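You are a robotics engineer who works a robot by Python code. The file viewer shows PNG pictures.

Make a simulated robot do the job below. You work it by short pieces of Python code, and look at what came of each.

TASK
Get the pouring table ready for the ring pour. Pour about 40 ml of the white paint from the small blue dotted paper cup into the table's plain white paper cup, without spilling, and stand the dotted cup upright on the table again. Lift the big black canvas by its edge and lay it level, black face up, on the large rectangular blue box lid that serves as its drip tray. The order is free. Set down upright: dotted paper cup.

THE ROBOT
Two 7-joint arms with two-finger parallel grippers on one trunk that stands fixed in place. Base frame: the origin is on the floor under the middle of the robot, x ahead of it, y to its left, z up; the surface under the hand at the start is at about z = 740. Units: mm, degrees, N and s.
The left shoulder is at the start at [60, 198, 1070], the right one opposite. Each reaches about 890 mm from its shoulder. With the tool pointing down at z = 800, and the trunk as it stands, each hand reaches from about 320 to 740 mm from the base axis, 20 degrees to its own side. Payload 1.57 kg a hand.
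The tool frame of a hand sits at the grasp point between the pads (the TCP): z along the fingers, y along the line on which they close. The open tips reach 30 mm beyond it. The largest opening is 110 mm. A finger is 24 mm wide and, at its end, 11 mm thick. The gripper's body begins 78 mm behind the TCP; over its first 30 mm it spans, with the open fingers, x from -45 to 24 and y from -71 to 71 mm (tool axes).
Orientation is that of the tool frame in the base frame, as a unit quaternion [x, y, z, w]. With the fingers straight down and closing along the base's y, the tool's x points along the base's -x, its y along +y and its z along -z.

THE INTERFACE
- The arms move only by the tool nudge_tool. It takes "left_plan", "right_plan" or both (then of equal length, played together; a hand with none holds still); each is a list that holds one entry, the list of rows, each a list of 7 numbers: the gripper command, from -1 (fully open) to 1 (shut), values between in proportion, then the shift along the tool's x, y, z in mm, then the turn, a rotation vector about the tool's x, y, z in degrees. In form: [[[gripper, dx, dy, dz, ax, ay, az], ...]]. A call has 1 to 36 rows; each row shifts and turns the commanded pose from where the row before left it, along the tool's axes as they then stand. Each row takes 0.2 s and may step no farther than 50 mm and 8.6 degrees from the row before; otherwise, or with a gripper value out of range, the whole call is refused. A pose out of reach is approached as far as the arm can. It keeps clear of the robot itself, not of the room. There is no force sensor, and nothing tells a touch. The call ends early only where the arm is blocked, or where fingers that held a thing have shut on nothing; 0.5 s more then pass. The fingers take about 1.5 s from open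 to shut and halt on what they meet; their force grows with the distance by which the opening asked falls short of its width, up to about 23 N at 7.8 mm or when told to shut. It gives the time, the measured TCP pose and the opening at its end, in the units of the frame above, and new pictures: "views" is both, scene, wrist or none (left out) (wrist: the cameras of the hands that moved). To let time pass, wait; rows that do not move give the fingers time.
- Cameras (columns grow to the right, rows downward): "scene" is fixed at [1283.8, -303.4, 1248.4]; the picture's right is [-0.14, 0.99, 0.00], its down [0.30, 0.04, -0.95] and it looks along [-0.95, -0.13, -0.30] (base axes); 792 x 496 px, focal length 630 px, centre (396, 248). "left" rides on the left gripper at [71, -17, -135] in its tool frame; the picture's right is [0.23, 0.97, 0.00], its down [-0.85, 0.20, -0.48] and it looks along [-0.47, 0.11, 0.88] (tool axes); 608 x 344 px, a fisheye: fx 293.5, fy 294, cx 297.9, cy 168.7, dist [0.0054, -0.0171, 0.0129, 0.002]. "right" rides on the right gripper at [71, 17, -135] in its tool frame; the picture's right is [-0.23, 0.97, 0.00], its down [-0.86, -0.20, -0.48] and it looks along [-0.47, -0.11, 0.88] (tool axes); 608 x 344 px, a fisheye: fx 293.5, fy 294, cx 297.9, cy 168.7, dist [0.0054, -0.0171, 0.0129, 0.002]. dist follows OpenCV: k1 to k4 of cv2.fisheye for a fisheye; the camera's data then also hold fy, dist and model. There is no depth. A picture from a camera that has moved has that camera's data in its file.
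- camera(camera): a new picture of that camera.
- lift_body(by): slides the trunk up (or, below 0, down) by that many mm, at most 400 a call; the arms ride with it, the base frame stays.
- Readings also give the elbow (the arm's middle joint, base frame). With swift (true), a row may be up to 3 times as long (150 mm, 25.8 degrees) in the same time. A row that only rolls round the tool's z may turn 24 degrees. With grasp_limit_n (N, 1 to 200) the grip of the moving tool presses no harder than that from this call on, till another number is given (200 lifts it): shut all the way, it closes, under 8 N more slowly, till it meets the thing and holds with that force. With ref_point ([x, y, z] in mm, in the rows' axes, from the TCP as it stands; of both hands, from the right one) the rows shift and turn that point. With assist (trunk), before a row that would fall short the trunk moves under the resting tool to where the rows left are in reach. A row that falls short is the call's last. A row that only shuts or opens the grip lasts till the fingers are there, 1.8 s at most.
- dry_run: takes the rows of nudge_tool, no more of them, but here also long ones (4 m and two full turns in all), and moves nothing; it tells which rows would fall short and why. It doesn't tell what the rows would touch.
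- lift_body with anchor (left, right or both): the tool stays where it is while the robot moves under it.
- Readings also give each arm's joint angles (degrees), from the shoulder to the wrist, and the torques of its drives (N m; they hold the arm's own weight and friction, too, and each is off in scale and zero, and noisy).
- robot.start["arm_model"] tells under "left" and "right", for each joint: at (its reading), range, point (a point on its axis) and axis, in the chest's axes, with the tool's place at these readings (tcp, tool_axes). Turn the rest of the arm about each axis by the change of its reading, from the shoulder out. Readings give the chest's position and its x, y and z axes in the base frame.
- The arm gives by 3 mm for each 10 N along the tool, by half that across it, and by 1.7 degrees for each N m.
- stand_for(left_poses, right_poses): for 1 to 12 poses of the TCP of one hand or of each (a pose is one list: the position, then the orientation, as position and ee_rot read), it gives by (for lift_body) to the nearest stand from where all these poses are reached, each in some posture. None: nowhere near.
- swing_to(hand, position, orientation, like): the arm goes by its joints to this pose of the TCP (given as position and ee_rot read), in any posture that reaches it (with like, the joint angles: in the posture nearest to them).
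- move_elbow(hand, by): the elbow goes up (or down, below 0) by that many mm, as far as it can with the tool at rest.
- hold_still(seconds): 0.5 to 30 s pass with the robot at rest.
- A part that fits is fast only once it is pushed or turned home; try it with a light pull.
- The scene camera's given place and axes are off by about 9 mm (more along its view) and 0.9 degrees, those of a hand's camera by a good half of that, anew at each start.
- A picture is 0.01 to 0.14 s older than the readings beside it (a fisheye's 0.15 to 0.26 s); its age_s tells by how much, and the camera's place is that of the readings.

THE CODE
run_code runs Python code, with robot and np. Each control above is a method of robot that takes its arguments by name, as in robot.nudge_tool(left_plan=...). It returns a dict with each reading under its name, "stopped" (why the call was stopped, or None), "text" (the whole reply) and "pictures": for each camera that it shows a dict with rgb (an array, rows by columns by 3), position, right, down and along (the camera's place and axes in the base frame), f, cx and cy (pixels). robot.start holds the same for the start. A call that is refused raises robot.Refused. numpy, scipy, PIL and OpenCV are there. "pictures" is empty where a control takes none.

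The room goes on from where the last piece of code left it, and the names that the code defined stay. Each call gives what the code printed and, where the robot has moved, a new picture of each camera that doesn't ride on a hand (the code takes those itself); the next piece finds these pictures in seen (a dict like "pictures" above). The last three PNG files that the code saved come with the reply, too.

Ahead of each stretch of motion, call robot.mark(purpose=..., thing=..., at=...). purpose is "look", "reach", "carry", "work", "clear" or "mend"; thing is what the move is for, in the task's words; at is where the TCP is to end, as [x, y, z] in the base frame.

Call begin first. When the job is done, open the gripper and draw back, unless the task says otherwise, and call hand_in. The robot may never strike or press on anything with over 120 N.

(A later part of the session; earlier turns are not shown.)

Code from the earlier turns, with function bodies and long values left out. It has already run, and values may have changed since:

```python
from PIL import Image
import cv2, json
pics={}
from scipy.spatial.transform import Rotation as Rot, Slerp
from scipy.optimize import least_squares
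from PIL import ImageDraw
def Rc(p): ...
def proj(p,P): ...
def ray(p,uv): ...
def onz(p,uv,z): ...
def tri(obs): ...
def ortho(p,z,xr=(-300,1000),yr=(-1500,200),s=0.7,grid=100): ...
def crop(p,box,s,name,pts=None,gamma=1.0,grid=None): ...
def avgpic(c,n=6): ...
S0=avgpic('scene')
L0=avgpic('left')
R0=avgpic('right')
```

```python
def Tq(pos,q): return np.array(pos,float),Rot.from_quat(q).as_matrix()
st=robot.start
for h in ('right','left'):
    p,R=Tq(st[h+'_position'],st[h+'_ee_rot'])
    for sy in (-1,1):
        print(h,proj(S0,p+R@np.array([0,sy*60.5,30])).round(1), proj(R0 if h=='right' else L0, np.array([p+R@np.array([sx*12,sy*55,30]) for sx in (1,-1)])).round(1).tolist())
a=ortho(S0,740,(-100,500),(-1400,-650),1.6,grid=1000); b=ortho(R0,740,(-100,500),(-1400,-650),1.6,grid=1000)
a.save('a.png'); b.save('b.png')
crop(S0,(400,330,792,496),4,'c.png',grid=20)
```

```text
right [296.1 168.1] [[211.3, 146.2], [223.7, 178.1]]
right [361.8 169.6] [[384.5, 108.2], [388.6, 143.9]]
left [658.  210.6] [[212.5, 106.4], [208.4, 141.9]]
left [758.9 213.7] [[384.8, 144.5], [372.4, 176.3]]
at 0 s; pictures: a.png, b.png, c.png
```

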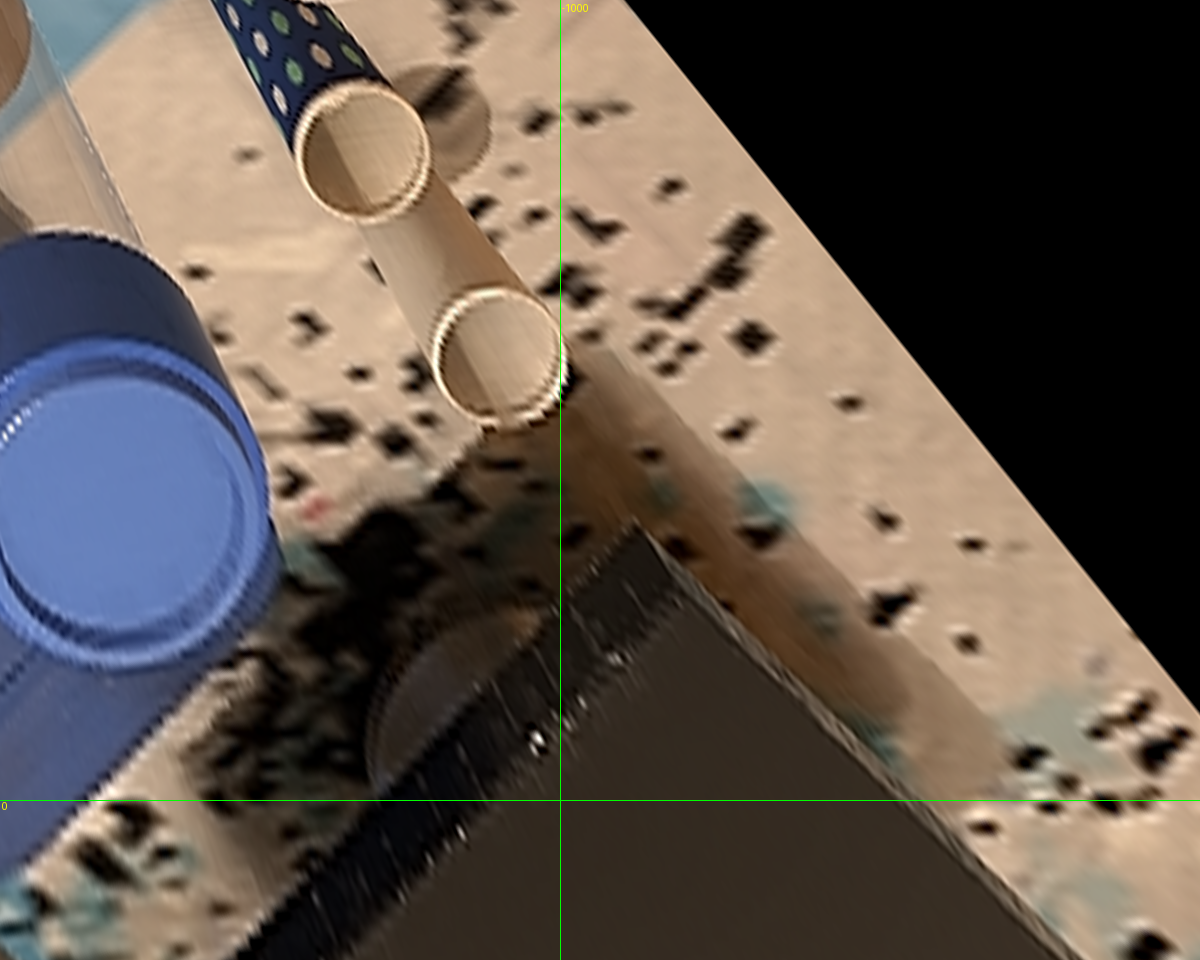

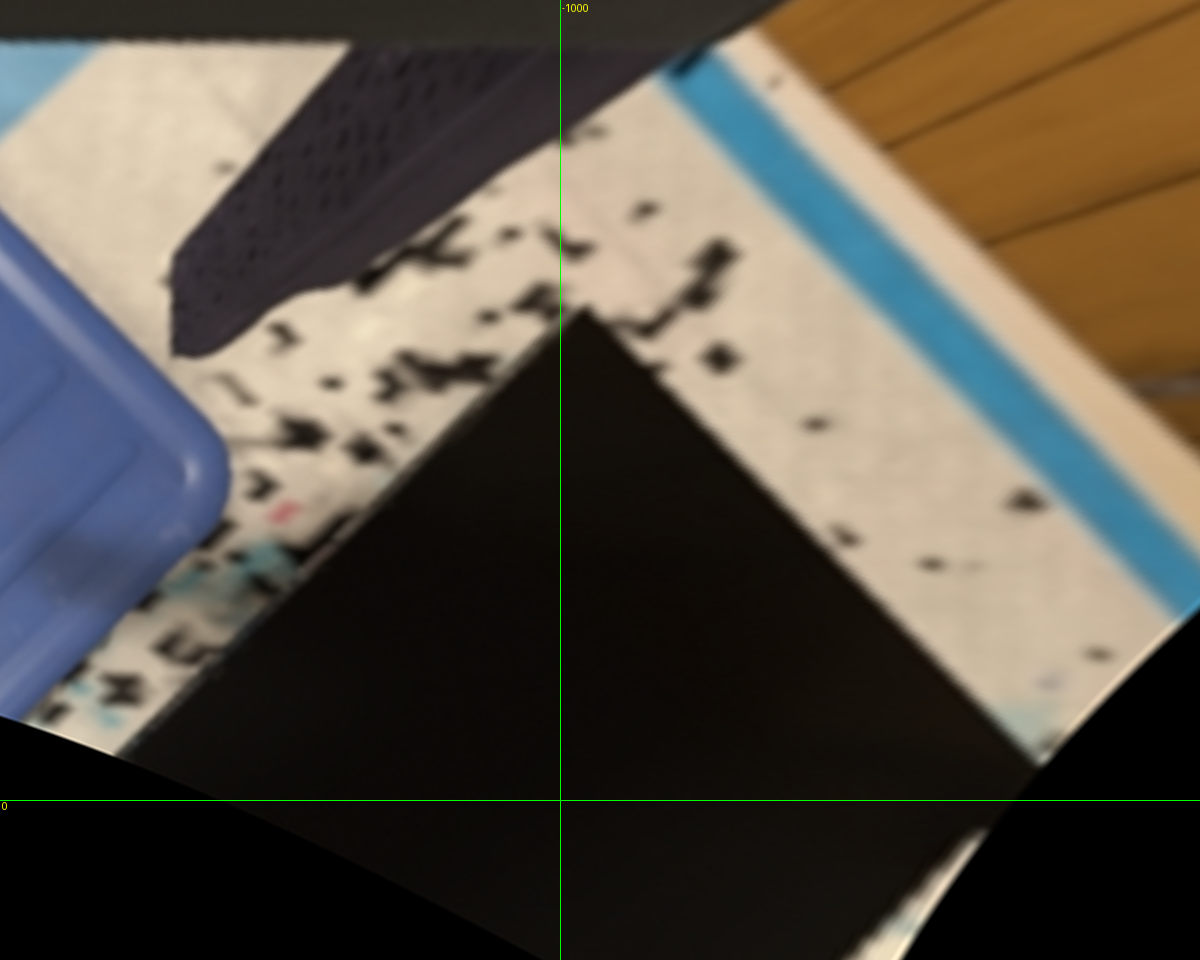

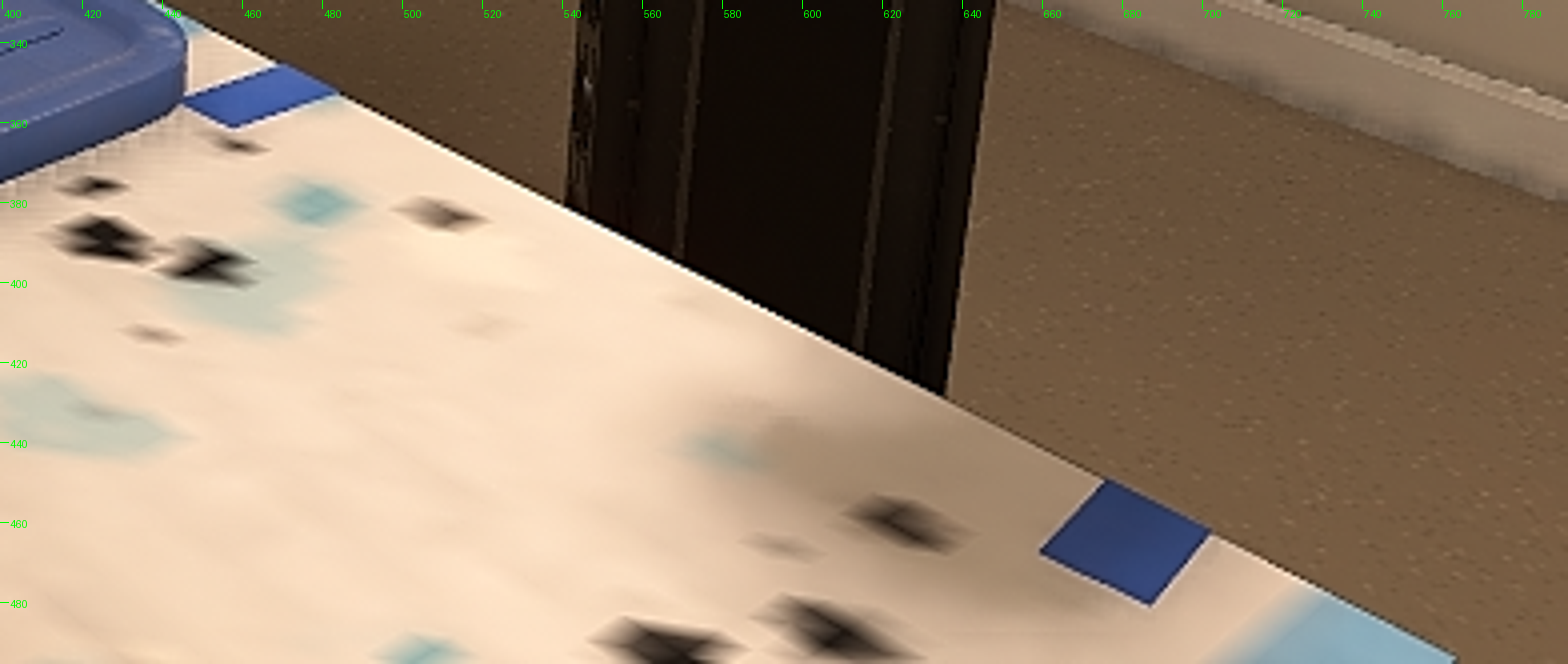

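```python
S0['cam']='scene';L0['cam']='left';R0['cam']='right'
CAMS=['scene','left','right']
corr={c:np.zeros(6) for c in CAMS}
def fix(p,cr=None):
    c=(cr or corr)[p['cam']]; R=Rc(p); U,_,Vt=np.linalg.svd(R); R=U@Vt
    q=dict(p); q['position']=p['position']+R@c[3:]; R2=R@Rot.from_rotvec(np.radians(c[:3])).as_matrix()
    q['right'],q['down'],q['along']=R2.T; return q
def o2w(c,r,top=500,left=-650,s=1.6,z=740): return np.array([top-r/s,left-c/s,z])
pairs=[((247,154),(225,167)),((308,324),(281,335)),((358,373),(331,383)),((330,427),(302,434)),((396,440),(364,450)),((426,418),(397,430)),((316,510),(284,513)),((670,187),(644,209)),((536,215),(509,235)),((751,338),(719,358)),((849,402),(816,424)),((884,519),(845,537)),((972,544),(932,564)),((743,233),(716,256)),((1097,663),(1050,682))]
tracks=[[(S0,proj(S0,o2w(*a))),(R0,proj(R0,o2w(*b)))] for a,b in pairs]
A=np.array
tracks+=[[(S0,A([457.7,361.2])),(R0,A([448.5,109.7]))],[(S0,A([484.5,352.5])),(R0,A([469,87.5]))],[(S0,A([469.5,345])),(R0,A([458,75.5]))],
 [(S0,A([459,365.7])),(R0,A([450,116.3]))],[(S0,A([510,383])),(R0,A([484.5,132.5]))],[(S0,A([624,460.3])),(R0,A([521.5,191])),(L0,A([239.3,109.5]))],
 [(S0,A([658.7,467])),(R0,A([532.5,191.5])),(L0,A([260,121.2]))],[(S0,A([687,481])),(R0,A([537,196])),(L0,A([272.7,135.5]))],[(S0,A([702.3,461.7])),(R0,A([548.5,180])),(L0,A([294.5,117.5]))],
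 [(S0,A([425.2,389.3])),(L0,A([112,9]))],[(S0,A([451.3,395.3])),(L0,A([129.3,17.2]))],[(S0,A([437.5,412.8])),(L0,A([118.5,44.3]))]]
known=[]
for h,uvs in (('right',[(286.3,166.5),(353,167.8)]),('left',[(650.5,207.6),(750,210)])):
    p,R=Tq(st[h+'_position'],st[h+'_ee_rot'])
    for sy,uv in zip((-1,1),uvs): known.append((S0,p+R@A([0,sy*60.5,30]),A(uv),1.0))
free=[]
def BA(verbose=True):
    global corr,ZT
    X0=[onz(fix(t[-1][0]),t[-1][1],740)[:2] for t in tracks]
    F0=[tri([(fix(p),uv) for p,uv in t])[0] for t in free]
    x0=np.concatenate([corr[c] for c in CAMS]+[[740]]+X0+F0)
    def res(x,split=False):
        cr={c:x[6*i:6*i+6] for i,c in enumerate(CAMS)}; z=x[18]; out=[]; cache={}
        def F(p):
            if id(p) not in cache: cache[id(p)]=fix(p,cr)
            return cache[id(p)]
        for i,t in enumerate(tracks):
            P=A([x[19+2*i],x[20+2*i],z])
            for p,uv in t: out.append((proj(F(p),P)-uv)/0.5)
        k=19+2*len(tracks)
        for i,t in enumerate(free):
            for p,uv in t: out.append((proj(F(p),x[k+3*i:k+3*i+3])-uv)/0.7)
        for p,P,uv,s in known: out.append((proj(F(p),P)-uv)/s)
        if split: return A(out)
        out.append(cr['scene']/A([.55,.55,.55,5,5,8])); out.append(cr['left']/A([.35,.35,.35,3,3,3])); out.append(cr['right']/A([.35,.35,.35,3,3,3])); out.append([(z-740)/5])
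        return np.concatenate(out)
    s=least_squares(res,x0,loss='soft_l1',f_scale=2)
    corr={c:s.x[6*i:6*i+6] for i,c in enumerate(CAMS)}; ZT=s.x[18]
    cov=np.linalg.pinv(s.jac.T@s.jac)
    if verbose:
        print({c:corr[c].round(2).tolist() for c in CAMS},'ZT',ZT.round(1),'+-',np.sqrt(cov[18,18]).round(1)); r=res(s.x,True); print('rms',r.std().round(2),'max',np.abs(r).max().round(1), r[-len(known):].round(1).tolist())
    return s
s=BA()
Sf,Rf,Lf=fix(S0),fix(R0),fix(L0)
print(tri([(Sf,np.array([111.7,301.0])),(Rf,np.array([115.3,183.0]))]))
for z in (795,800,805,810):
    C=onz(Sf,np.array([[111.7,301],[284,261.5],[217.5,227.3],[68,254]]),z)
    print(z,C.round(0).tolist(),[round(np.linalg.norm(C[i]-C[(i+1)%4])) for i in range(4)])
```

```text
{'scene': [-0.43, 0.84, 0.52, -2.28, -4.89, 4.43], 'left': [0.1, 0.17, -0.32, 0.47, -0.51, -0.61], 'right': [-0.19, 0.12, -0.06, 0.75, 1.98, -3.85]} ZT 740.9 +- 1.6
rms 0.45 max 1.8 [[0.3, -0.0], [-0.1, -0.3], [-0.4, -0.2], [0.3, -0.4]]
(array([ 284.17838191, -950.93126742,  810.92977044]), [array([0.3, 0.2]), array([-0.2,  0.2])])
795 [[247.0, -975.0, 795.0], [-11.0, -717.0, 795.0], [-264.0, -974.0, 795.0], [-9.0, -1232.0, 795.0]] [366, 360, 363, 363]
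800 [[259.0, -968.0, 800.0], [3.0, -713.0, 800.0], [-247.0, -967.0, 800.0], [5.0, -1222.0, 800.0]] [362, 356, 359, 359]
805 [[270.0, -961.0, 805.0], [17.0, -708.0, 805.0], [-231.0, -959.0, 805.0], [19.0, -1212.0, 805.0]] [358, 353, 355, 355]
810 [[281.0, -953.0, 810.0], [31.0, -704.0, 810.0], [-214.0, -952.0, 810.0], [33.0, -1202.0, 810.0]] [354, 349, 351, 351]
at 0 s; pictures: none, as the robot has not moved
```

```python
ea=A([-1,-1,0])/np.sqrt(2); eb=A([1,-1,0])/np.sqrt(2); ez=A([0,0,1.])
def W(a,b,z): return np.multiply.outer(a,ea)+np.multiply.outer(b,eb)+np.multiply.outer(z,ez)
def AB(P): P=np.asarray(P); return np.stack([P@ea,P@eb,P[...,2]],-1)
def orthoT(p,z,ar=(-100,900),br=(300,1100),s=1.2,grid=50,gamma=1):
    aa=np.arange(ar[0],ar[1],1/s); bb=np.arange(br[1],br[0],-1/s)
    B,Aa=np.meshgrid(bb,aa,indexing='ij')
    uv=proj(p,W(Aa,B,np.full_like(B,z))).astype(np.float32)
    im=cv2.remap(p['rgb'],uv[...,0],uv[...,1],cv2.INTER_CUBIC)
    im=(255*(im/255.)**gamma).astype(np.uint8)
    im=Image.fromarray(im); d=ImageDraw.Draw(im,'RGBA')
    for b in range(-(-br[0]//grid)*grid,br[1],grid):
        r=(br[1]-b)*s; d.line([(0,r),(im.width,r)],fill=(0,255,0,90)); d.text((2,r),str(b),fill=(255,255,0))
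    for a in range(-(-ar[0]//grid)*grid,ar[1],grid):
        c=(a-ar[0])*s; d.line([(c,0),(c,im.height)],fill=(0,255,0,90)); d.text((c+2,2),str(a),fill=(255,255,0))
    return im
orthoT(Sf,763,(-100,550),(330,830),2).save('a.png'); orthoT(Rf,763,(-100,550),(330,830),2).save('b.png')
orthoT(Sf,741,(-150,700),(330,1100),1.4).save('c.png')
def circfit(P):
    P=np.asarray(P)[:,:2]; M=np.c_[2*P,np.ones(len(P))]; s=np.linalg.lstsq(M,(P**2).sum(1),rcond=None)[0]
    r=np.sqrt(s[2]+s[:2]@s[:2]); return s[:2],r,(np.linalg.norm(P-s[:2],axis=1)-r).std()
def c2p(pts,box,s): return np.asarray(pts,float)/s+A(box[:2])-0.5
dot_rim=c2p([(268,515),(300,562),(400,582),(520,567),(620,525),(688,450),(650,395),(560,381),(450,396),(340,443)],(70,310),8)
wh_rim=c2p([(245,225),(280,260),(370,270),(480,252),(570,213),(619,165),(580,128),(490,120),(390,132),(290,174)],(70,310),8)
dot_bot=c2p([(530,880),(580,868),(630,845),(670,818),(683,795)],(70,310),8)
print('dot bottom',AB(onz(Sf,dot_bot,741)).round(0).tolist(),circfit(AB(onz(Sf,dot_bot,741))))
for z in (795,800,805,810,820,830):
    print(z,'dot',circfit(AB(onz(Sf,dot_rim,z))),'white',circfit(AB(onz(Sf,wh_rim,z))))
```

```text
dot bottom [[167.0, 931.0, 741.0], [165.0, 923.0, 741.0], [167.0, 913.0, 741.0], [171.0, 904.0, 741.0], [178.0, 900.0, 741.0]] (array([190.39477506, 921.85586961]), np.float64(25.348905696902566), np.float64(0.23441626602860036))
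795 dot (array([218.54638312, 916.82236306]), np.float64(37.25921807430541), np.float64(0.9832146150751464)) white (array([353.03432864, 888.35963689]), np.float64(35.9922579648183), np.float64(0.7345100708461473))
800 dot (array([208.62978602, 919.05423322]), np.float64(36.85134804438026), np.float64(0.9724515396484844)) white (array([341.64551593, 890.90308344]), np.float64(35.59825712176625), np.float64(0.7264695198077131))
805 dot (array([198.71318892, 921.28610337]), np.float64(36.44347801443269), np.float64(0.9616884642216073)) white (array([330.25670322, 893.44652999]), np.float64(35.204256278688284), np.float64(0.7184289687692912))
810 dot (array([188.79659182, 923.51797352]), np.float64(36.03560798449908), np.float64(0.9509253887948887)) white (array([318.86789052, 895.98997654]), np.float64(34.81025543564204), np.float64(0.7103884177307945))
820 dot (array([168.96339763, 927.98171383]), np.float64(35.219867924649236), np.float64(0.9293992379413624)) white (array([296.09026511, 901.07686965]), np.float64(34.02225374949687), np.float64(0.6943073156539298))
830 dot (array([149.13020343, 932.44545414]), np.float64(34.40412786479744), np.float64(0.907873087087741)) white (array([273.31263969, 906.16376275]), np.float64(33.234252063366036), np.float64(0.6782262135770969))
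at 0 s; pictures: a.png, b.png, c.png
```

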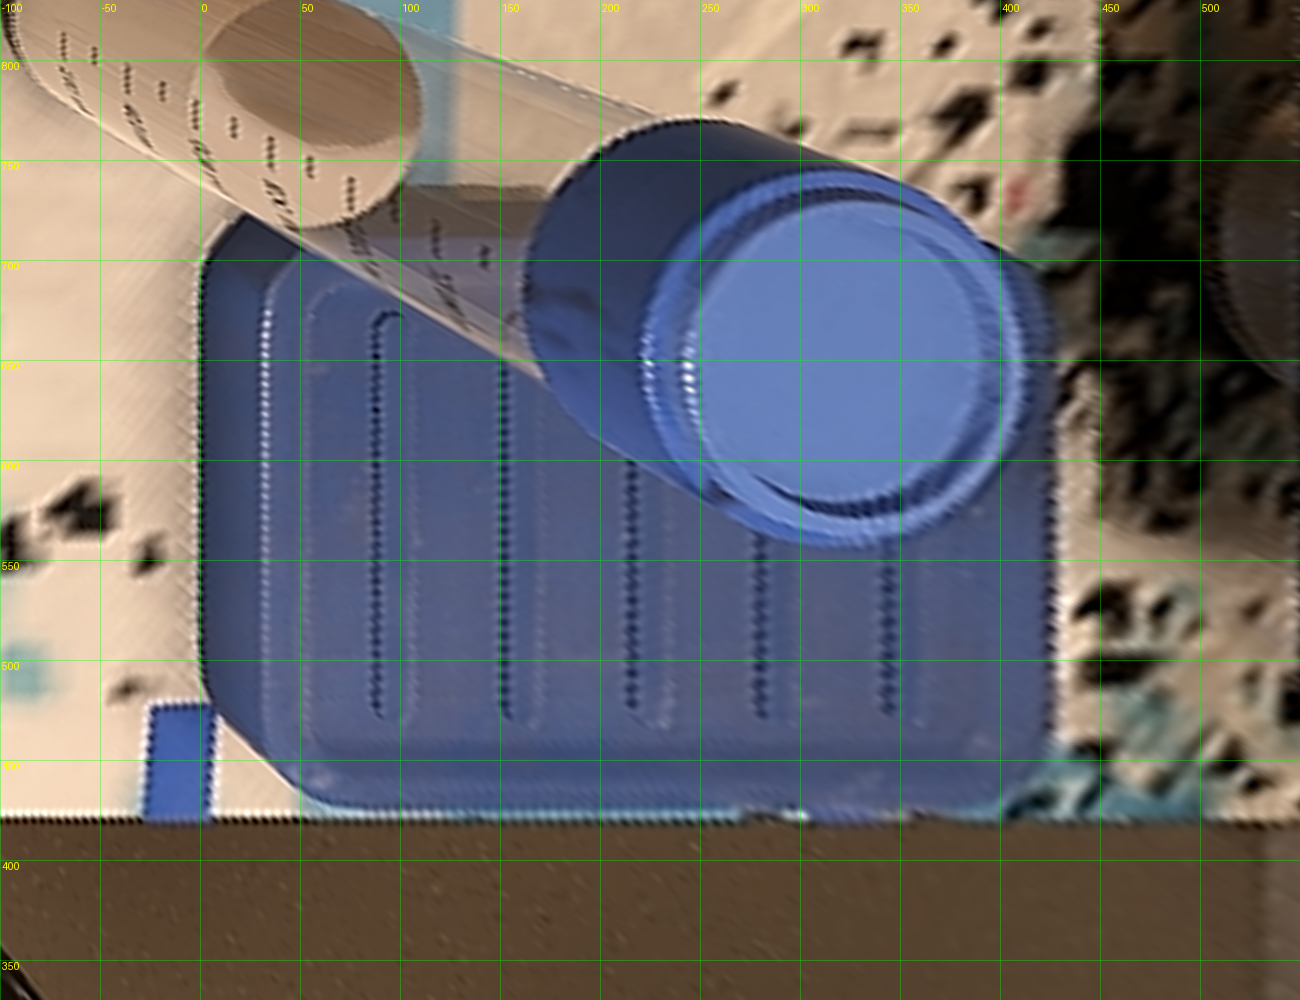

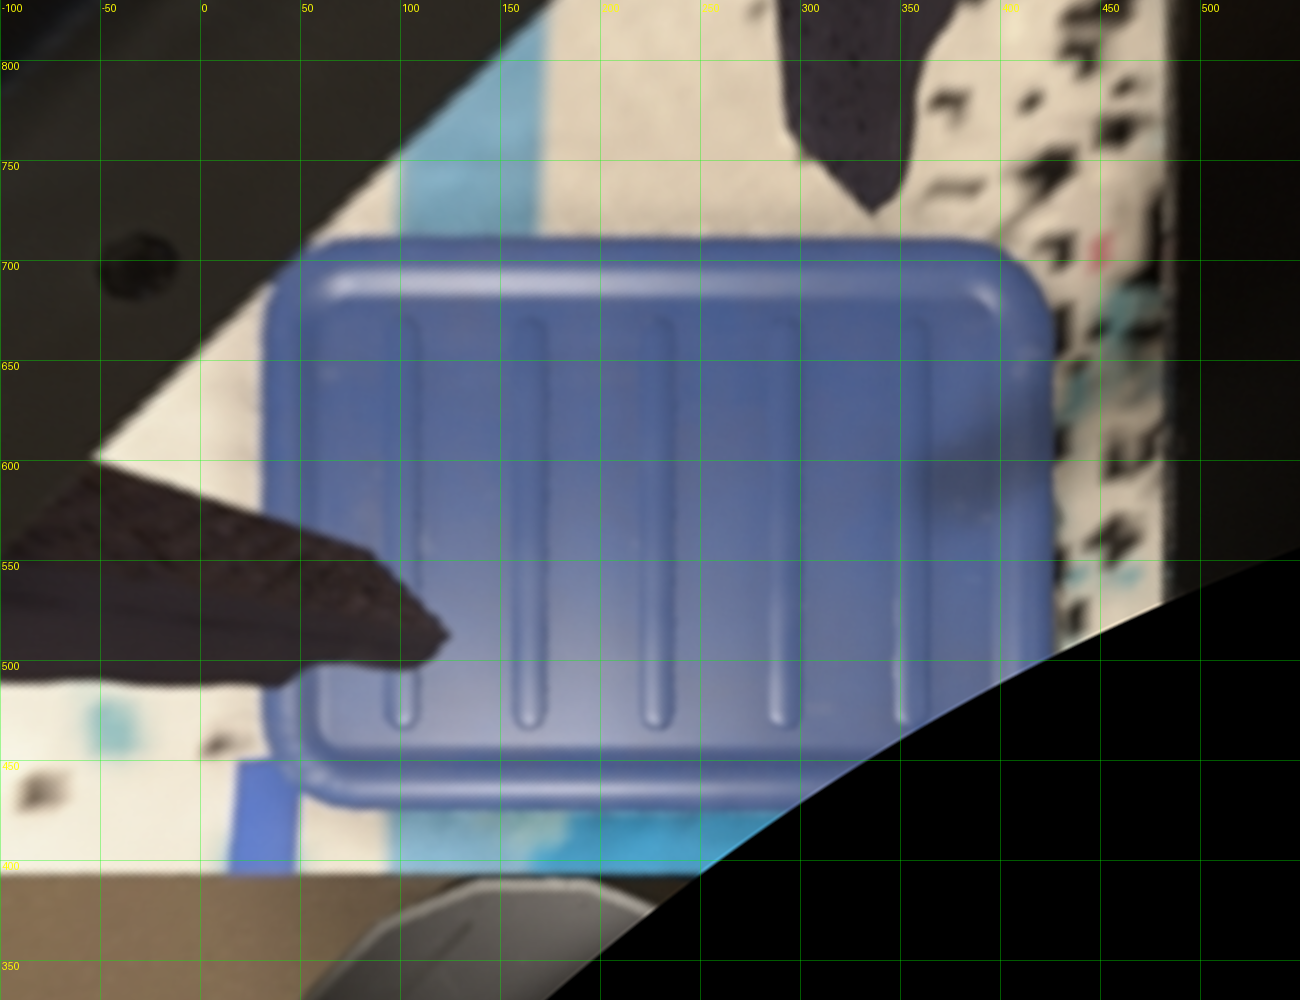

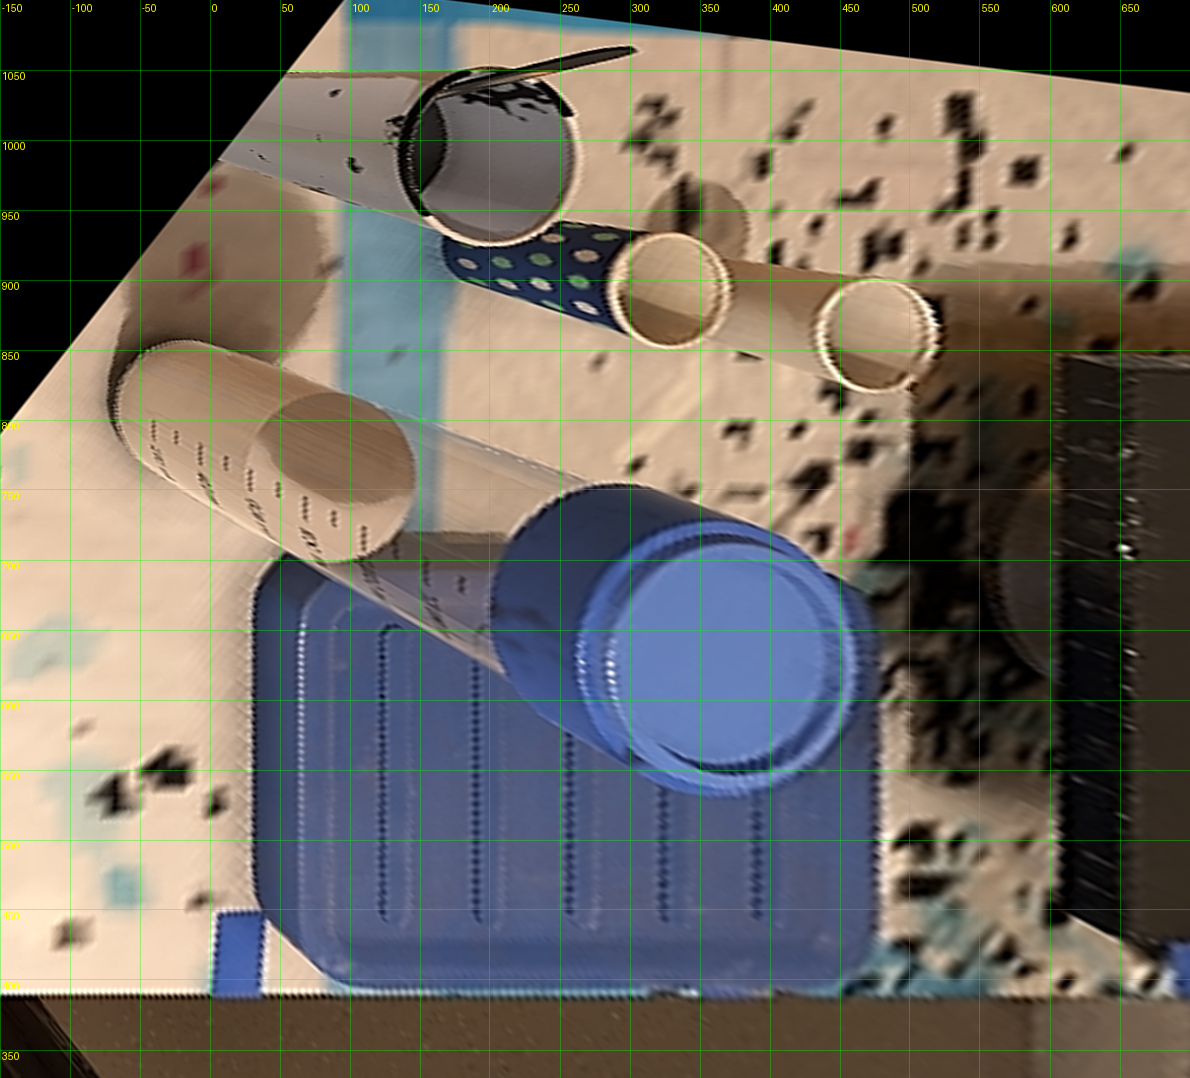

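```python
def onplane(p,uv,P0,n):
    d=ray(p,uv); t=((P0-p['position'])@n)/(d@n); return p['position']+d*t[...,None]
crop(S0,(630,0,792,140),7,'a.png',gamma=0.6,grid=10); crop(S0,(265,0,375,175),6,'b.png',gamma=0.6,grid=10)
AM=robot.start['arm_model']['right']
q0=A(AM['at']); RNG=A(AM['range']); PT=A(AM['point']); AX=A(AM['axis']); AX/=np.linalg.norm(AX,axis=1)[:,None]
TA=A(AM['tool_axes']).T; U,_,Vt=np.linalg.svd(TA); TA=U@Vt
def rotm(ax,ang):
    K=A([[0,-ax[2],ax[1]],[ax[2],0,-ax[0]],[-ax[1],ax[0],0]]); a=np.radians(ang); return np.eye(3)+np.sin(a)*K+(1-np.cos(a))*K@K
def FK(q,cz=1069.3):
    R=np.eye(3); t=A([1.1,-1.3,cz]); pts=[]
    for i in range(7):
        pts.append(R@PT[i]+t); Ri=rotm(AX[i],q[i]-q0[i]); t=t+R@(PT[i]-Ri@PT[i]); R=R@Ri
    return R@A(AM['tcp'])+t,R@TA,A(pts)
def IK(P,R,qi,cz=1069.3,w=0.02):
    def f(q):
        p,r,_=FK(q,cz); return np.concatenate([p-P,np.degrees(Rot.from_matrix(r@R.T).as_rotvec())*4,(q-qi)*w])
    s=least_squares(f,np.clip(qi,RNG[:,0]+1.1,RNG[:,1]-1.1),bounds=(RNG[:,0]+1,RNG[:,1]-1)); return s.x,np.linalg.norm(s.fun[:6])
def toolR(yaw,pitch,roll):
    # yaw: from table depth axis eb toward ea (right); pitch: down; roll 0: tool x up, +90: tool x to the right
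    h=np.cos(np.radians(yaw))*eb+np.sin(np.radians(yaw))*ea
    z=np.cos(np.radians(pitch))*h-np.sin(np.radians(pitch))*ez; x=np.sin(np.radians(pitch))*h+np.cos(np.radians(pitch))*ez
    R=A([x,np.cross(z,x),z]).T; return R@rotm([0,0,1],roll)
print(toolR(0,0,90).round(2))
rng=np.random.default_rng(0)
def explore(P,R,cz,n=25):
    out=[]
    for i in range(n):
        q,e=IK(P,R,rng.uniform(RNG[:,0],RNG[:,1]),cz,0.005)
        if e<1: out.append((np.minimum(q-RNG[:,0],RNG[:,1]-q).min(),q))
    out.sort(key=lambda t:-t[0]); return out
for name,P,R in [('cup',W(190,922,780),toolR(7,20,0)),('pick',W(648,532,803),toolR(0,0,90)),('place',W(228,391,770),toolR(0,0,90))]:
    for cz in (950,1010,1069,1135):
        o=explore(P,R,cz)
        print(name,cz,len(o))
        for m,q in o[:3]: print('    ',round(m),q.round(0),'elbow',FK(q,cz)[2][3].round(0))
    print(robot.stand_for(right_poses=[list(P)+list(Rot.from_matrix(R).as_quat())])['text'])
```

```text
[[-0.71 -0.    0.71]
 [-0.71 -0.   -0.71]
 [ 0.   -1.    0.  ]]
cup 950 10
     47 [  10.   65.  -73.   85.  -14.  -34. -120.] elbow [ 334. -319. 1033.]
     46 [   9.   69.  -77.   85.  -15.  -35. -115.] elbow [ 341. -311. 1020.]
     45 [ 82.  48.  44.  85.  13. -33. 127.] elbow [ 120. -487. 1046.]
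cup 1010 11
     44 [ 85.  60.  51.  81.   5. -36. 121.] elbow [ 111. -503. 1042.]
     38 [ 91.  68.  63.  81.   6. -37. 107.] elbow [  89. -507. 1006.]
     31 [ 74.  52.  31.  81.   4. -35. 141.] elbow [ 151. -486. 1082.]
cup 1069 11
     43 [ 82.  67.  45.  74.  -3. -36. 129.] elbow [ 128. -501. 1063.]
     43 [ 86.  71.  54.  74.  -3. -36. 120.] elbow [ 112. -503. 1043.]
     33 [  18.   85.  -75.   74.    3.  -36. -119.] elbow [ 343. -322. 1041.]
cup 1135 14
     29 [  25.   89.  -67.   64.   11.  -35. -132.] elbow [ 325. -348. 1073.]
     29 [  29.   83.  -56.   64.    9.  -37. -143.] elbow [ 316. -368. 1094.]
     27 [  24.   91.  -71.   64.   12.  -35. -128.] elbow [ 326. -340. 1064.]
by: -200.0
pick 950 4
     16 [ -28.  -68. -121.   66.   60.   61.  138.] elbow [-184. -387.  984.]
     14 [ -32.  -63. -132.   66.   71.   67.  135.] elbow [-168. -403. 1000.]
     3 [ -23.  -81.  -99.   66. -146.  -52.  -32.] elbow [-206. -357.  937.]
pick 1010 5
     8 [ -33.  -76. -123.   58. -122.  -63.  -44.] elbow [-178. -397.  996.]
     6 [ -32.  -78. -120.   58.   54.   62.  137.] elbow [-181. -393.  991.]
     5 [ -32.  -79. -117.   58.   51.   61.  138.] elbow [-183. -389.  987.]
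pick 1069 5
     3 [ -43.  -81. -138.   46. -111.  -71.  -47.] elbow [-148. -421. 1013.]
     3 [ -42.  -81. -135.   46.   67.   70.  134.] elbow [-150. -419. 1011.]
     1 [ -46.  -79. -146.   46. -103.  -74.  -48.] elbow [-139. -431. 1019.]
pick 1135 0
by: -200.0
place 950 0
place 1010 4
     3 [   6.  -80. -144.  143. -120.  -53. -114.] elbow [-249. -195. 1037.]
     1 [  10.  -83. -142.  143.   56.   49.   69.] elbow [-248. -171. 1030.]
     1 [   2.  -77. -146.  143.   63.   57.   63.] elbow [-248. -219. 1044.]
place 1069 0
place 1135 0
by: None
at 0 s; pictures: scene, a.png, b.png
```

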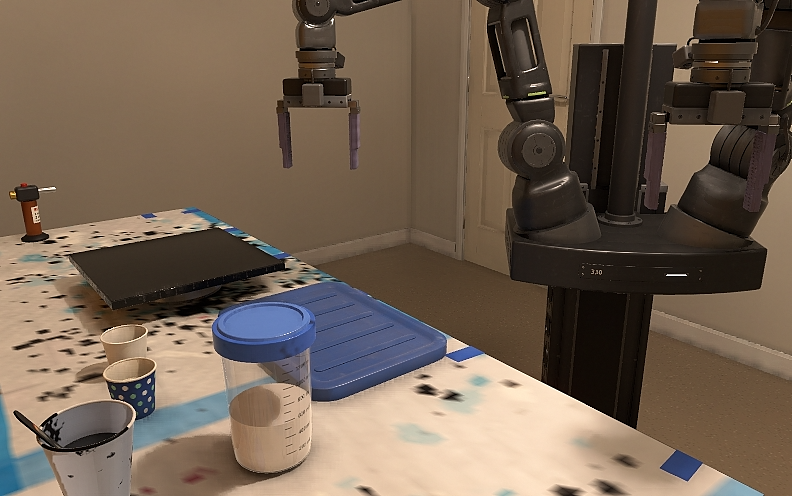

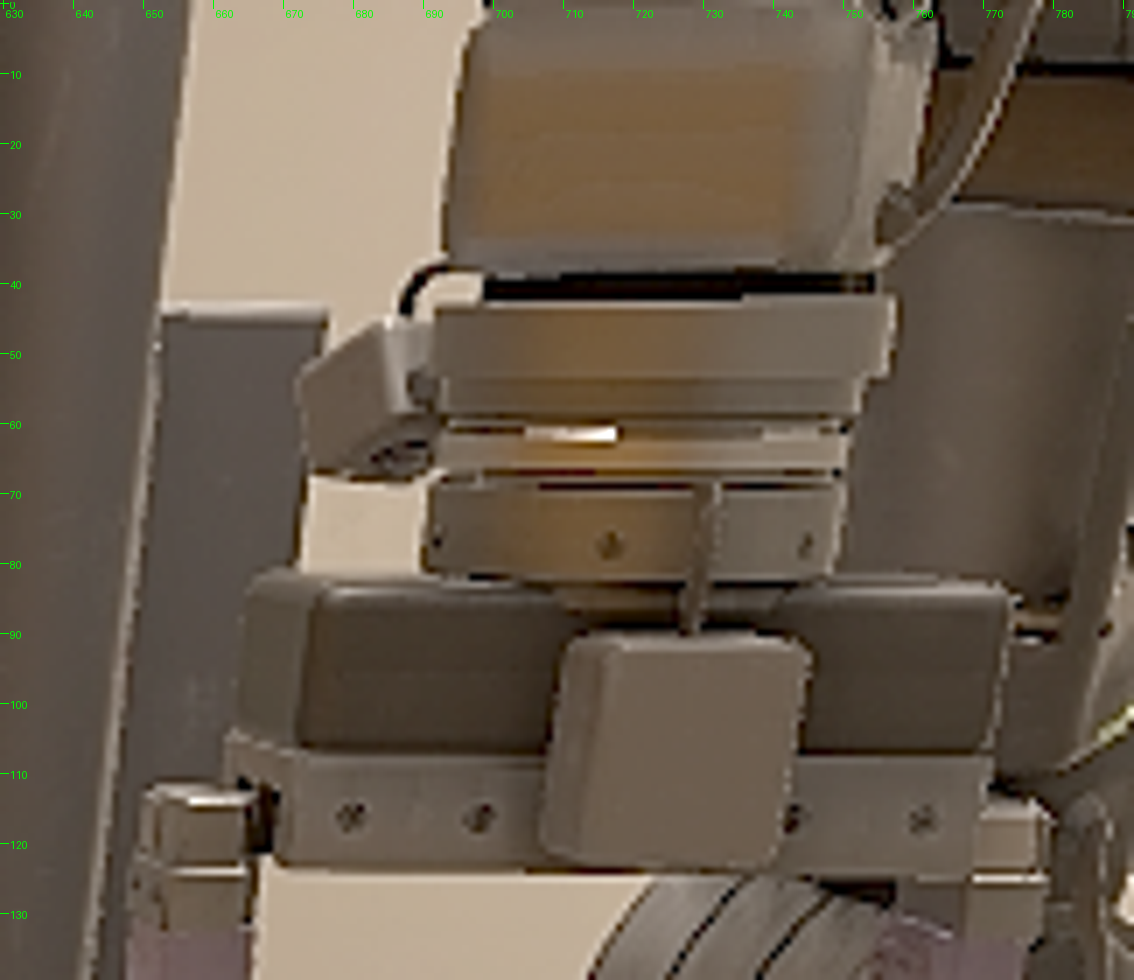

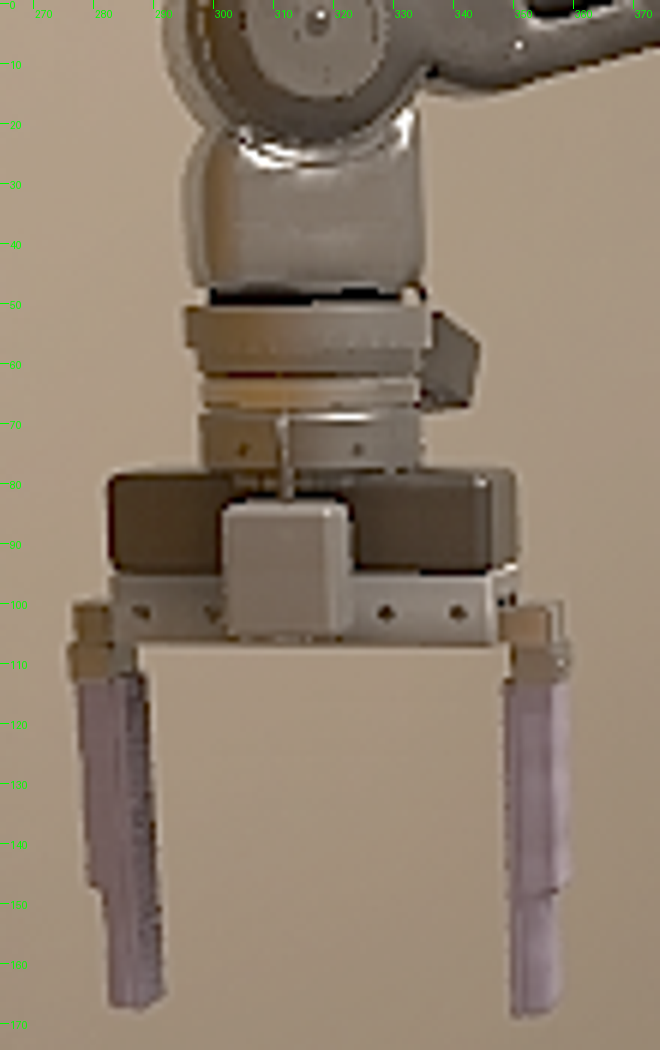

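```python
def pose(P,R): return [float(v) for v in list(P)+list(Rot.from_matrix(R).as_quat())]
def sf(*ps):
    r=robot.stand_for(right_poses=[pose(*p) for p in ps]); return r.get('by')
pl,Rl=Tq(st['left_position'],st['left_ee_rot']); pr,Rr=Tq(st['right_position'],st['right_ee_rot'])
print('left body',((onplane(Sf,c2p([(278,865),(975,878),(300,745),(992,752),(320,590),(1010,595)],(630,0),7),pl+A([24,0,0]),A([1,0,0]))-pl)@Rl).round(1).tolist())
print('right body',((onplane(Sf,c2p([(112,642),(500,645),(108,478),(490,475)],(265,0),6),pr+A([24,0,0]),A([1,0,0]))-pr)@Rr).round(1).tolist())
print('right finger',((onplane(Sf,c2p([(88,888),(107,890),(110,1005),(78,685),(68,650)],(265,0),6),pr+A([12,0,0]),A([1,0,0]))-pr)@Rr).round(1).tolist())
print('PLACE')
for a in (180,228,270,320,380):
    print(a,[(y,sf((W(a,391,770),toolR(y,0,90)))) for y in (0,-10,-20,-30,-45,-60)])
print('PICK near edge')
for a in (560,600,648,700):
    print(a,[(y,sf((W(a,532,803),toolR(y,4,90)))) for y in (20,10,0,-10,-20,-30)])
print('PICK left edge')
for b in (545,600,650,697):
    print(b,[(y,sf((W(483,b,803),toolR(y,12,90)))) for y in (30,45,60,75)])
```

```text
left body [[-24.0, -56.9, -79.2], [-24.0, 54.8, -77.9], [-24.0, -55.8, -99.2], [-24.0, 54.1, -98.5], [-24.0, -55.7, -124.5], [-24.0, 52.7, -123.7]]
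right body [[-24.0, -52.9, -77.7], [-24.0, 59.3, -77.4], [-24.0, -51.2, -122.8], [-24.0, 57.9, -123.6]]
right finger [[-12.0, -68.2, -5.8], [-12.0, -62.5, -5.2], [-12.0, -63.8, 28.8], [-12.0, -67.4, -64.4], [-12.0, -69.8, -74.3]]
PLACE
180 [(0, None), (-10, None), (-20, 0.0), (-30, 0.0), (-45, 0.0), (-60, 0.0)]
228 [(0, None), (-10, 0.0), (-20, 0.0), (-30, 0.0), (-45, 0.0), (-60, 0.0)]
270 [(0, 0.0), (-10, 0.0), (-20, 0.0), (-30, 0.0), (-45, 0.0), (-60, 0.0)]
320 [(0, 0.0), (-10, 0.0), (-20, 0.0), (-30, 0.0), (-45, 0.0), (-60, None)]
380 [(0, 0.0), (-10, 0.0), (-20, 0.0), (-30, 0.0), (-45, None), (-60, None)]
PICK near edge
560 [(20, 0.0), (10, 0.0), (0, -100.0), (-10, -200.0), (-20, -200.0), (-30, -200.0)]
600 [(20, 0.0), (10, -100.0), (0, -200.0), (-10, -200.0), (-20, -200.0), (-30, None)]
648 [(20, -100.0), (10, -200.0), (0, -200.0), (-10, -200.0), (-20, None), (-30, None)]
700 [(20, -200.0), (10, -200.0), (0, -200.0), (-10, None), (-20, None), (-30, None)]
PICK left edge
545 [(30, 0.0), (45, 0.0), (60, 0.0), (75, 0.0)]
600 [(30, 0.0), (45, 0.0), (60, 0.0), (75, 0.0)]
650 [(30, 0.0), (45, 0.0), (60, 0.0), (75, 0.0)]
697 [(30, 0.0), (45, 0.0), (60, 0.0), (75, -100.0)]
at 0 s; pictures: scene
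```

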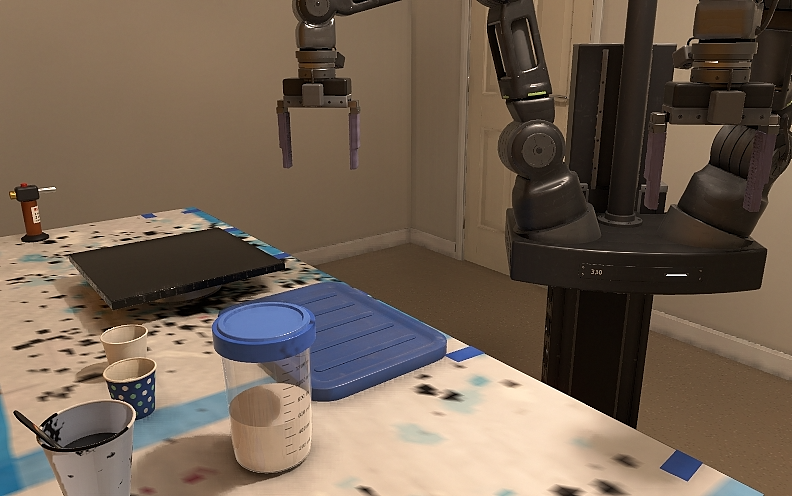

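```python
from scipy.optimize import minimize
import time
def margin(q): return np.minimum(q-RNG[:,0],RNG[:,1]-q)
def IKm(P,R,qi,cz,wq=0.0):
    def f(q):
        p,r,_=FK(q,cz); return np.concatenate([p-P,np.degrees(Rot.from_matrix(r@R.T).as_rotvec())*4,1.5*np.exp(-margin(q)/15),(q-qi)*wq])
    s=least_squares(f,np.clip(qi,RNG[:,0]+.1,RNG[:,1]-.1),bounds=(RNG[:,0],RNG[:,1]),max_nfev=150); return s.x,np.linalg.norm(s.fun[:6])
seeds={'flip':A([-25,-70,-125,100,60,60,110.]),'norm':A([125,70,50,100,60,60,110.])}
t0=time.time()
def show(name,P,R,czs):
    for k,s in seeds.items():
        for cz in czs:
            q,e=IKm(P,R,s,cz)
            if e<1: print(name,k,cz,'m',margin(q).min().round(0),q.round(0),'el',FK(q,cz)[2][3].round(0))
show('Apick',W(648,532,803),toolR(-10,5,90),(830,880,930,980))
show('Aplace',W(238,391,770),toolR(-10,0,90),(980,1020,1069))
show('Bpick',W(483,620,803),toolR(65,18,90),(930,980,1020,1069))
show('Bplace',W(305,391,770),toolR(-25,0,90),(930,980,1020,1069))
show('B2pick',W(483,620,803),toolR(80,18,90),(930,980,1020,1069))
show('B2place',W(305,391,770),toolR(-10,0,90),(930,980,1020,1069))
print(time.time()-t0)
crop(S0,(140,270,240,320),14,'a.png',gamma=0.45,grid=10)
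```

```text
Apick flip 830 m 11.0 [ -27.  -59. -115.   56.   46.   70.  161.] el [-168. -391.  914.]
Apick flip 880 m 12.0 [ -29.  -65. -115.   54.   44.   69.  157.] el [-173. -396.  935.]
Apick flip 930 m 11.0 [ -32.  -70. -118.   51.   43.   70.  154.] el [-171. -404.  953.]
Apick flip 980 m 9.0 [ -37.  -75. -122.   45.   44.   72.  151.] el [-162. -414.  968.]
Aplace flip 980 m 5.0 [   8.  -71. -135.  142.   51.   54.   83.] el [-240. -210. 1057.]
Aplace flip 1020 m 7.0 [   2.  -76. -140.  135.   52.   55.   79.] el [-246. -228. 1059.]
Aplace flip 1069 m 2.0 [  -6.  -82. -145.  127.   53.   58.   76.] el [-245. -251. 1065.]
Bplace flip 930 m 17.0 [  10.  -65. -117.  128.   37.   64.  115.] el [-227. -223. 1044.]
Bplace flip 980 m 15.0 [   1.  -69. -126.  122.   37.   65.  109.] el [-235. -251. 1060.]
Bplace flip 1020 m 12.0 [  -5.  -72. -131.  117.   37.   65.  106.] el [-238. -270. 1069.]
Bplace flip 1069 m 6.0 [ -11.  -78. -137.  109.   38.   67.  102.] el [-236. -292. 1078.]
B2place flip 930 m 9.0 [  15.  -63. -122.  138.   52.   58.   99.] el [-222. -200. 1058.]
B2place flip 980 m 15.0 [   6.  -69. -130.  132.   51.   59.   94.] el [-237. -226. 1066.]
B2place flip 1020 m 11.0 [   0.  -73. -135.  126.   52.   60.   90.] el [-243. -244. 1071.]
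B2place flip 1069 m 5.0 [  -7.  -79. -140.  119.   52.   62.   87.] el [-243. -265. 1078.]
1.274681568145752
at 0 s; pictures: a.png
```

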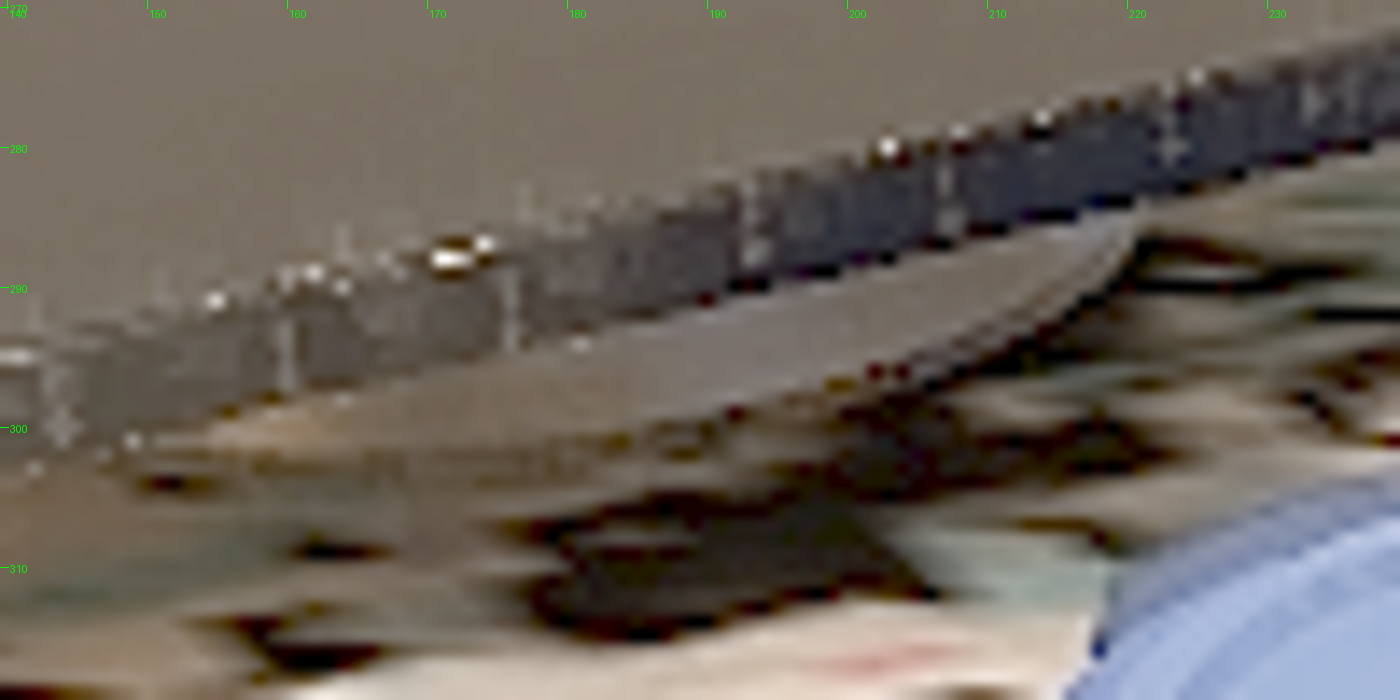

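```python
def chain(poses,q,cz,verbose=False):
    ms=[]
    for P,R in poses:
        q,e=IKm(P,R,q,cz,0.002); ms.append(margin(q).min() if e<1 else -e)
        if verbose: print('   ',AB(P).round(0),q.round(0),'e',round(e,1),'el',FK(q,cz)[2][3].round(0))
    return np.round(ms,0)
qs=A([-35,-75,-122,48,-136,-72,-29.])
for ag,yaw in ((648,-10),(660,-8),(670,-5),(680,-3),(690,0),(670,-10)):
    for cz in (970,990,1010):
        ap=ag-648+233
        ps=[(W(ag,460,812),toolR(yaw,5,90)),(W(ag,532,803),toolR(yaw,5,90)),(W(ag,525,850),toolR(yaw,-3,90)),(W(ag-200,440,850),toolR(yaw,-3,90)),(W(ap,392,820),toolR(yaw,-3,90)),(W(ap,392,770),toolR(yaw,0,90)),(W(ap+40,335,770),toolR(yaw,0,90))]
        print(ag,yaw,cz,chain(ps,qs,cz))
# pour
def tilt(R,yaw,th): 
    h=np.cos(np.radians(yaw))*eb+np.sin(np.radians(yaw))*ea; return rotm(h,th)@R
for yaw in (0,10,20):
    Rg=toolR(yaw,20,0)
    print('yaw',yaw); chain([(W(190,830,900),toolR(yaw,42,0)),(W(190,922,780),Rg),(W(230,910,860),tilt(Rg,yaw,25)),(W(265,905,865),tilt(Rg,yaw,70))],A([30,50,-50,85,-10,-30,-140.]),1000,True)
print(onz(Sf,A([[506,210],[512,240],[767,250]]),900).round(0))
```

```text
648 -10 970 [ 6.  9.  7. 19. -7.  3. 11.]
648 -10 990 [ 5.  8.  6. 18.  1.  6. 11.]
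648 -10 1010 [ 3.  6.  4. 17.  4.  7.  9.]
660 -8 970 [ 6. 10.  8. 19. -5.  4. 12.]
660 -8 990 [ 5.  8.  6. 18.  1.  7. 11.]
660 -8 1010 [ 4.  5.  5. 17.  4.  8.  9.]
670 -5 970 [ 9. 11. 10. 20. -6.  3. 11.]
670 -5 990 [ 8.  9.  9. 19.  1.  6. 11.]
670 -5 1010 [ 7.  6.  7. 18.  4.  8.  9.]
680 -3 970 [10. 11. 11. 21. -5.  4. 11.]
680 -3 990 [ 9.  8.  9. 19.  1.  7. 11.]
680 -3 1010 [ 7.  6.  7. 18.  4.  8.  9.]
690 0 970 [12. 11. 12. 21. -7.  3. 11.]
690 0 990 [10.  9. 10. 20.  1.  6. 11.]
690 0 1010 [ 7.  6.  8. 18.  4.  8.  9.]
670 -10 970 [ 1.  3.  2. 17.  1.  6. 14.]
670 -10 990 [ 0.  0.  0. 17.  4.  9. 13.]
670 -10 1010 [-2. -4. -2. 16.  6.  9. 10.]
yaw 0
    [190. 830. 900.] [ -1.  33. -72.  97. -88. -25. -84.] e 0.0 el [ 236. -314. 1228.]
    [190. 922. 780.] [  18.   68.  -67.   81.  -16.  -43. -124.] e 0.0 el [ 325. -350. 1055.]
    [230. 910. 860.] [  36.   42.  -41.   83.  -43.  -44. -109.] e 0.0 el [ 231. -414. 1145.]
    [265. 905. 865.] [ 82.  45.  16.  72. -71. -46. -77.] e 0.0 el [ 105. -489. 1100.]
yaw 10
    [190. 830. 900.] [  22.   18.  -32.   98.  -54.    5. -126.] e 0.0 el [ 168. -356. 1245.]
    [190. 922. 780.] [  13.   71.  -69.   81.   -3.  -33. -127.] e 0.0 el [ 340. -322. 1049.]
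    [230. 910. 860.] [  24.   46.  -53.   87.  -26.  -40. -111.] e 0.0 el [ 266. -381. 1144.]
    [265. 905. 865.] [ 72.  41.   5.  81. -47. -46. -90.] e 0.0 el [ 134. -473. 1124.]
yaw 20
    [190. 830. 900.] [   1.   27.  -56.   96.  -41.    7. -123.] e 0.0 el [ 215. -321. 1240.]
    [190. 922. 780.] [   8.   79.  -77.   79.   11.  -20. -125.] e 0.0 el [ 355. -291. 1024.]
    [230. 910. 860.] [  13.   54.  -65.   88.  -10.  -33. -109.] e 0.0 el [ 304. -341. 1127.]
    [265. 905. 865.] [ 54.  39. -14.  86. -24. -48. -95.] e 0.0 el [ 183. -447. 1139.]
[[-115. -229.  900.]
 [ 116. -227.  900.]
 [ 129.  223.  900.]]
at 0 s; pictures: none, as the robot has not moved
```

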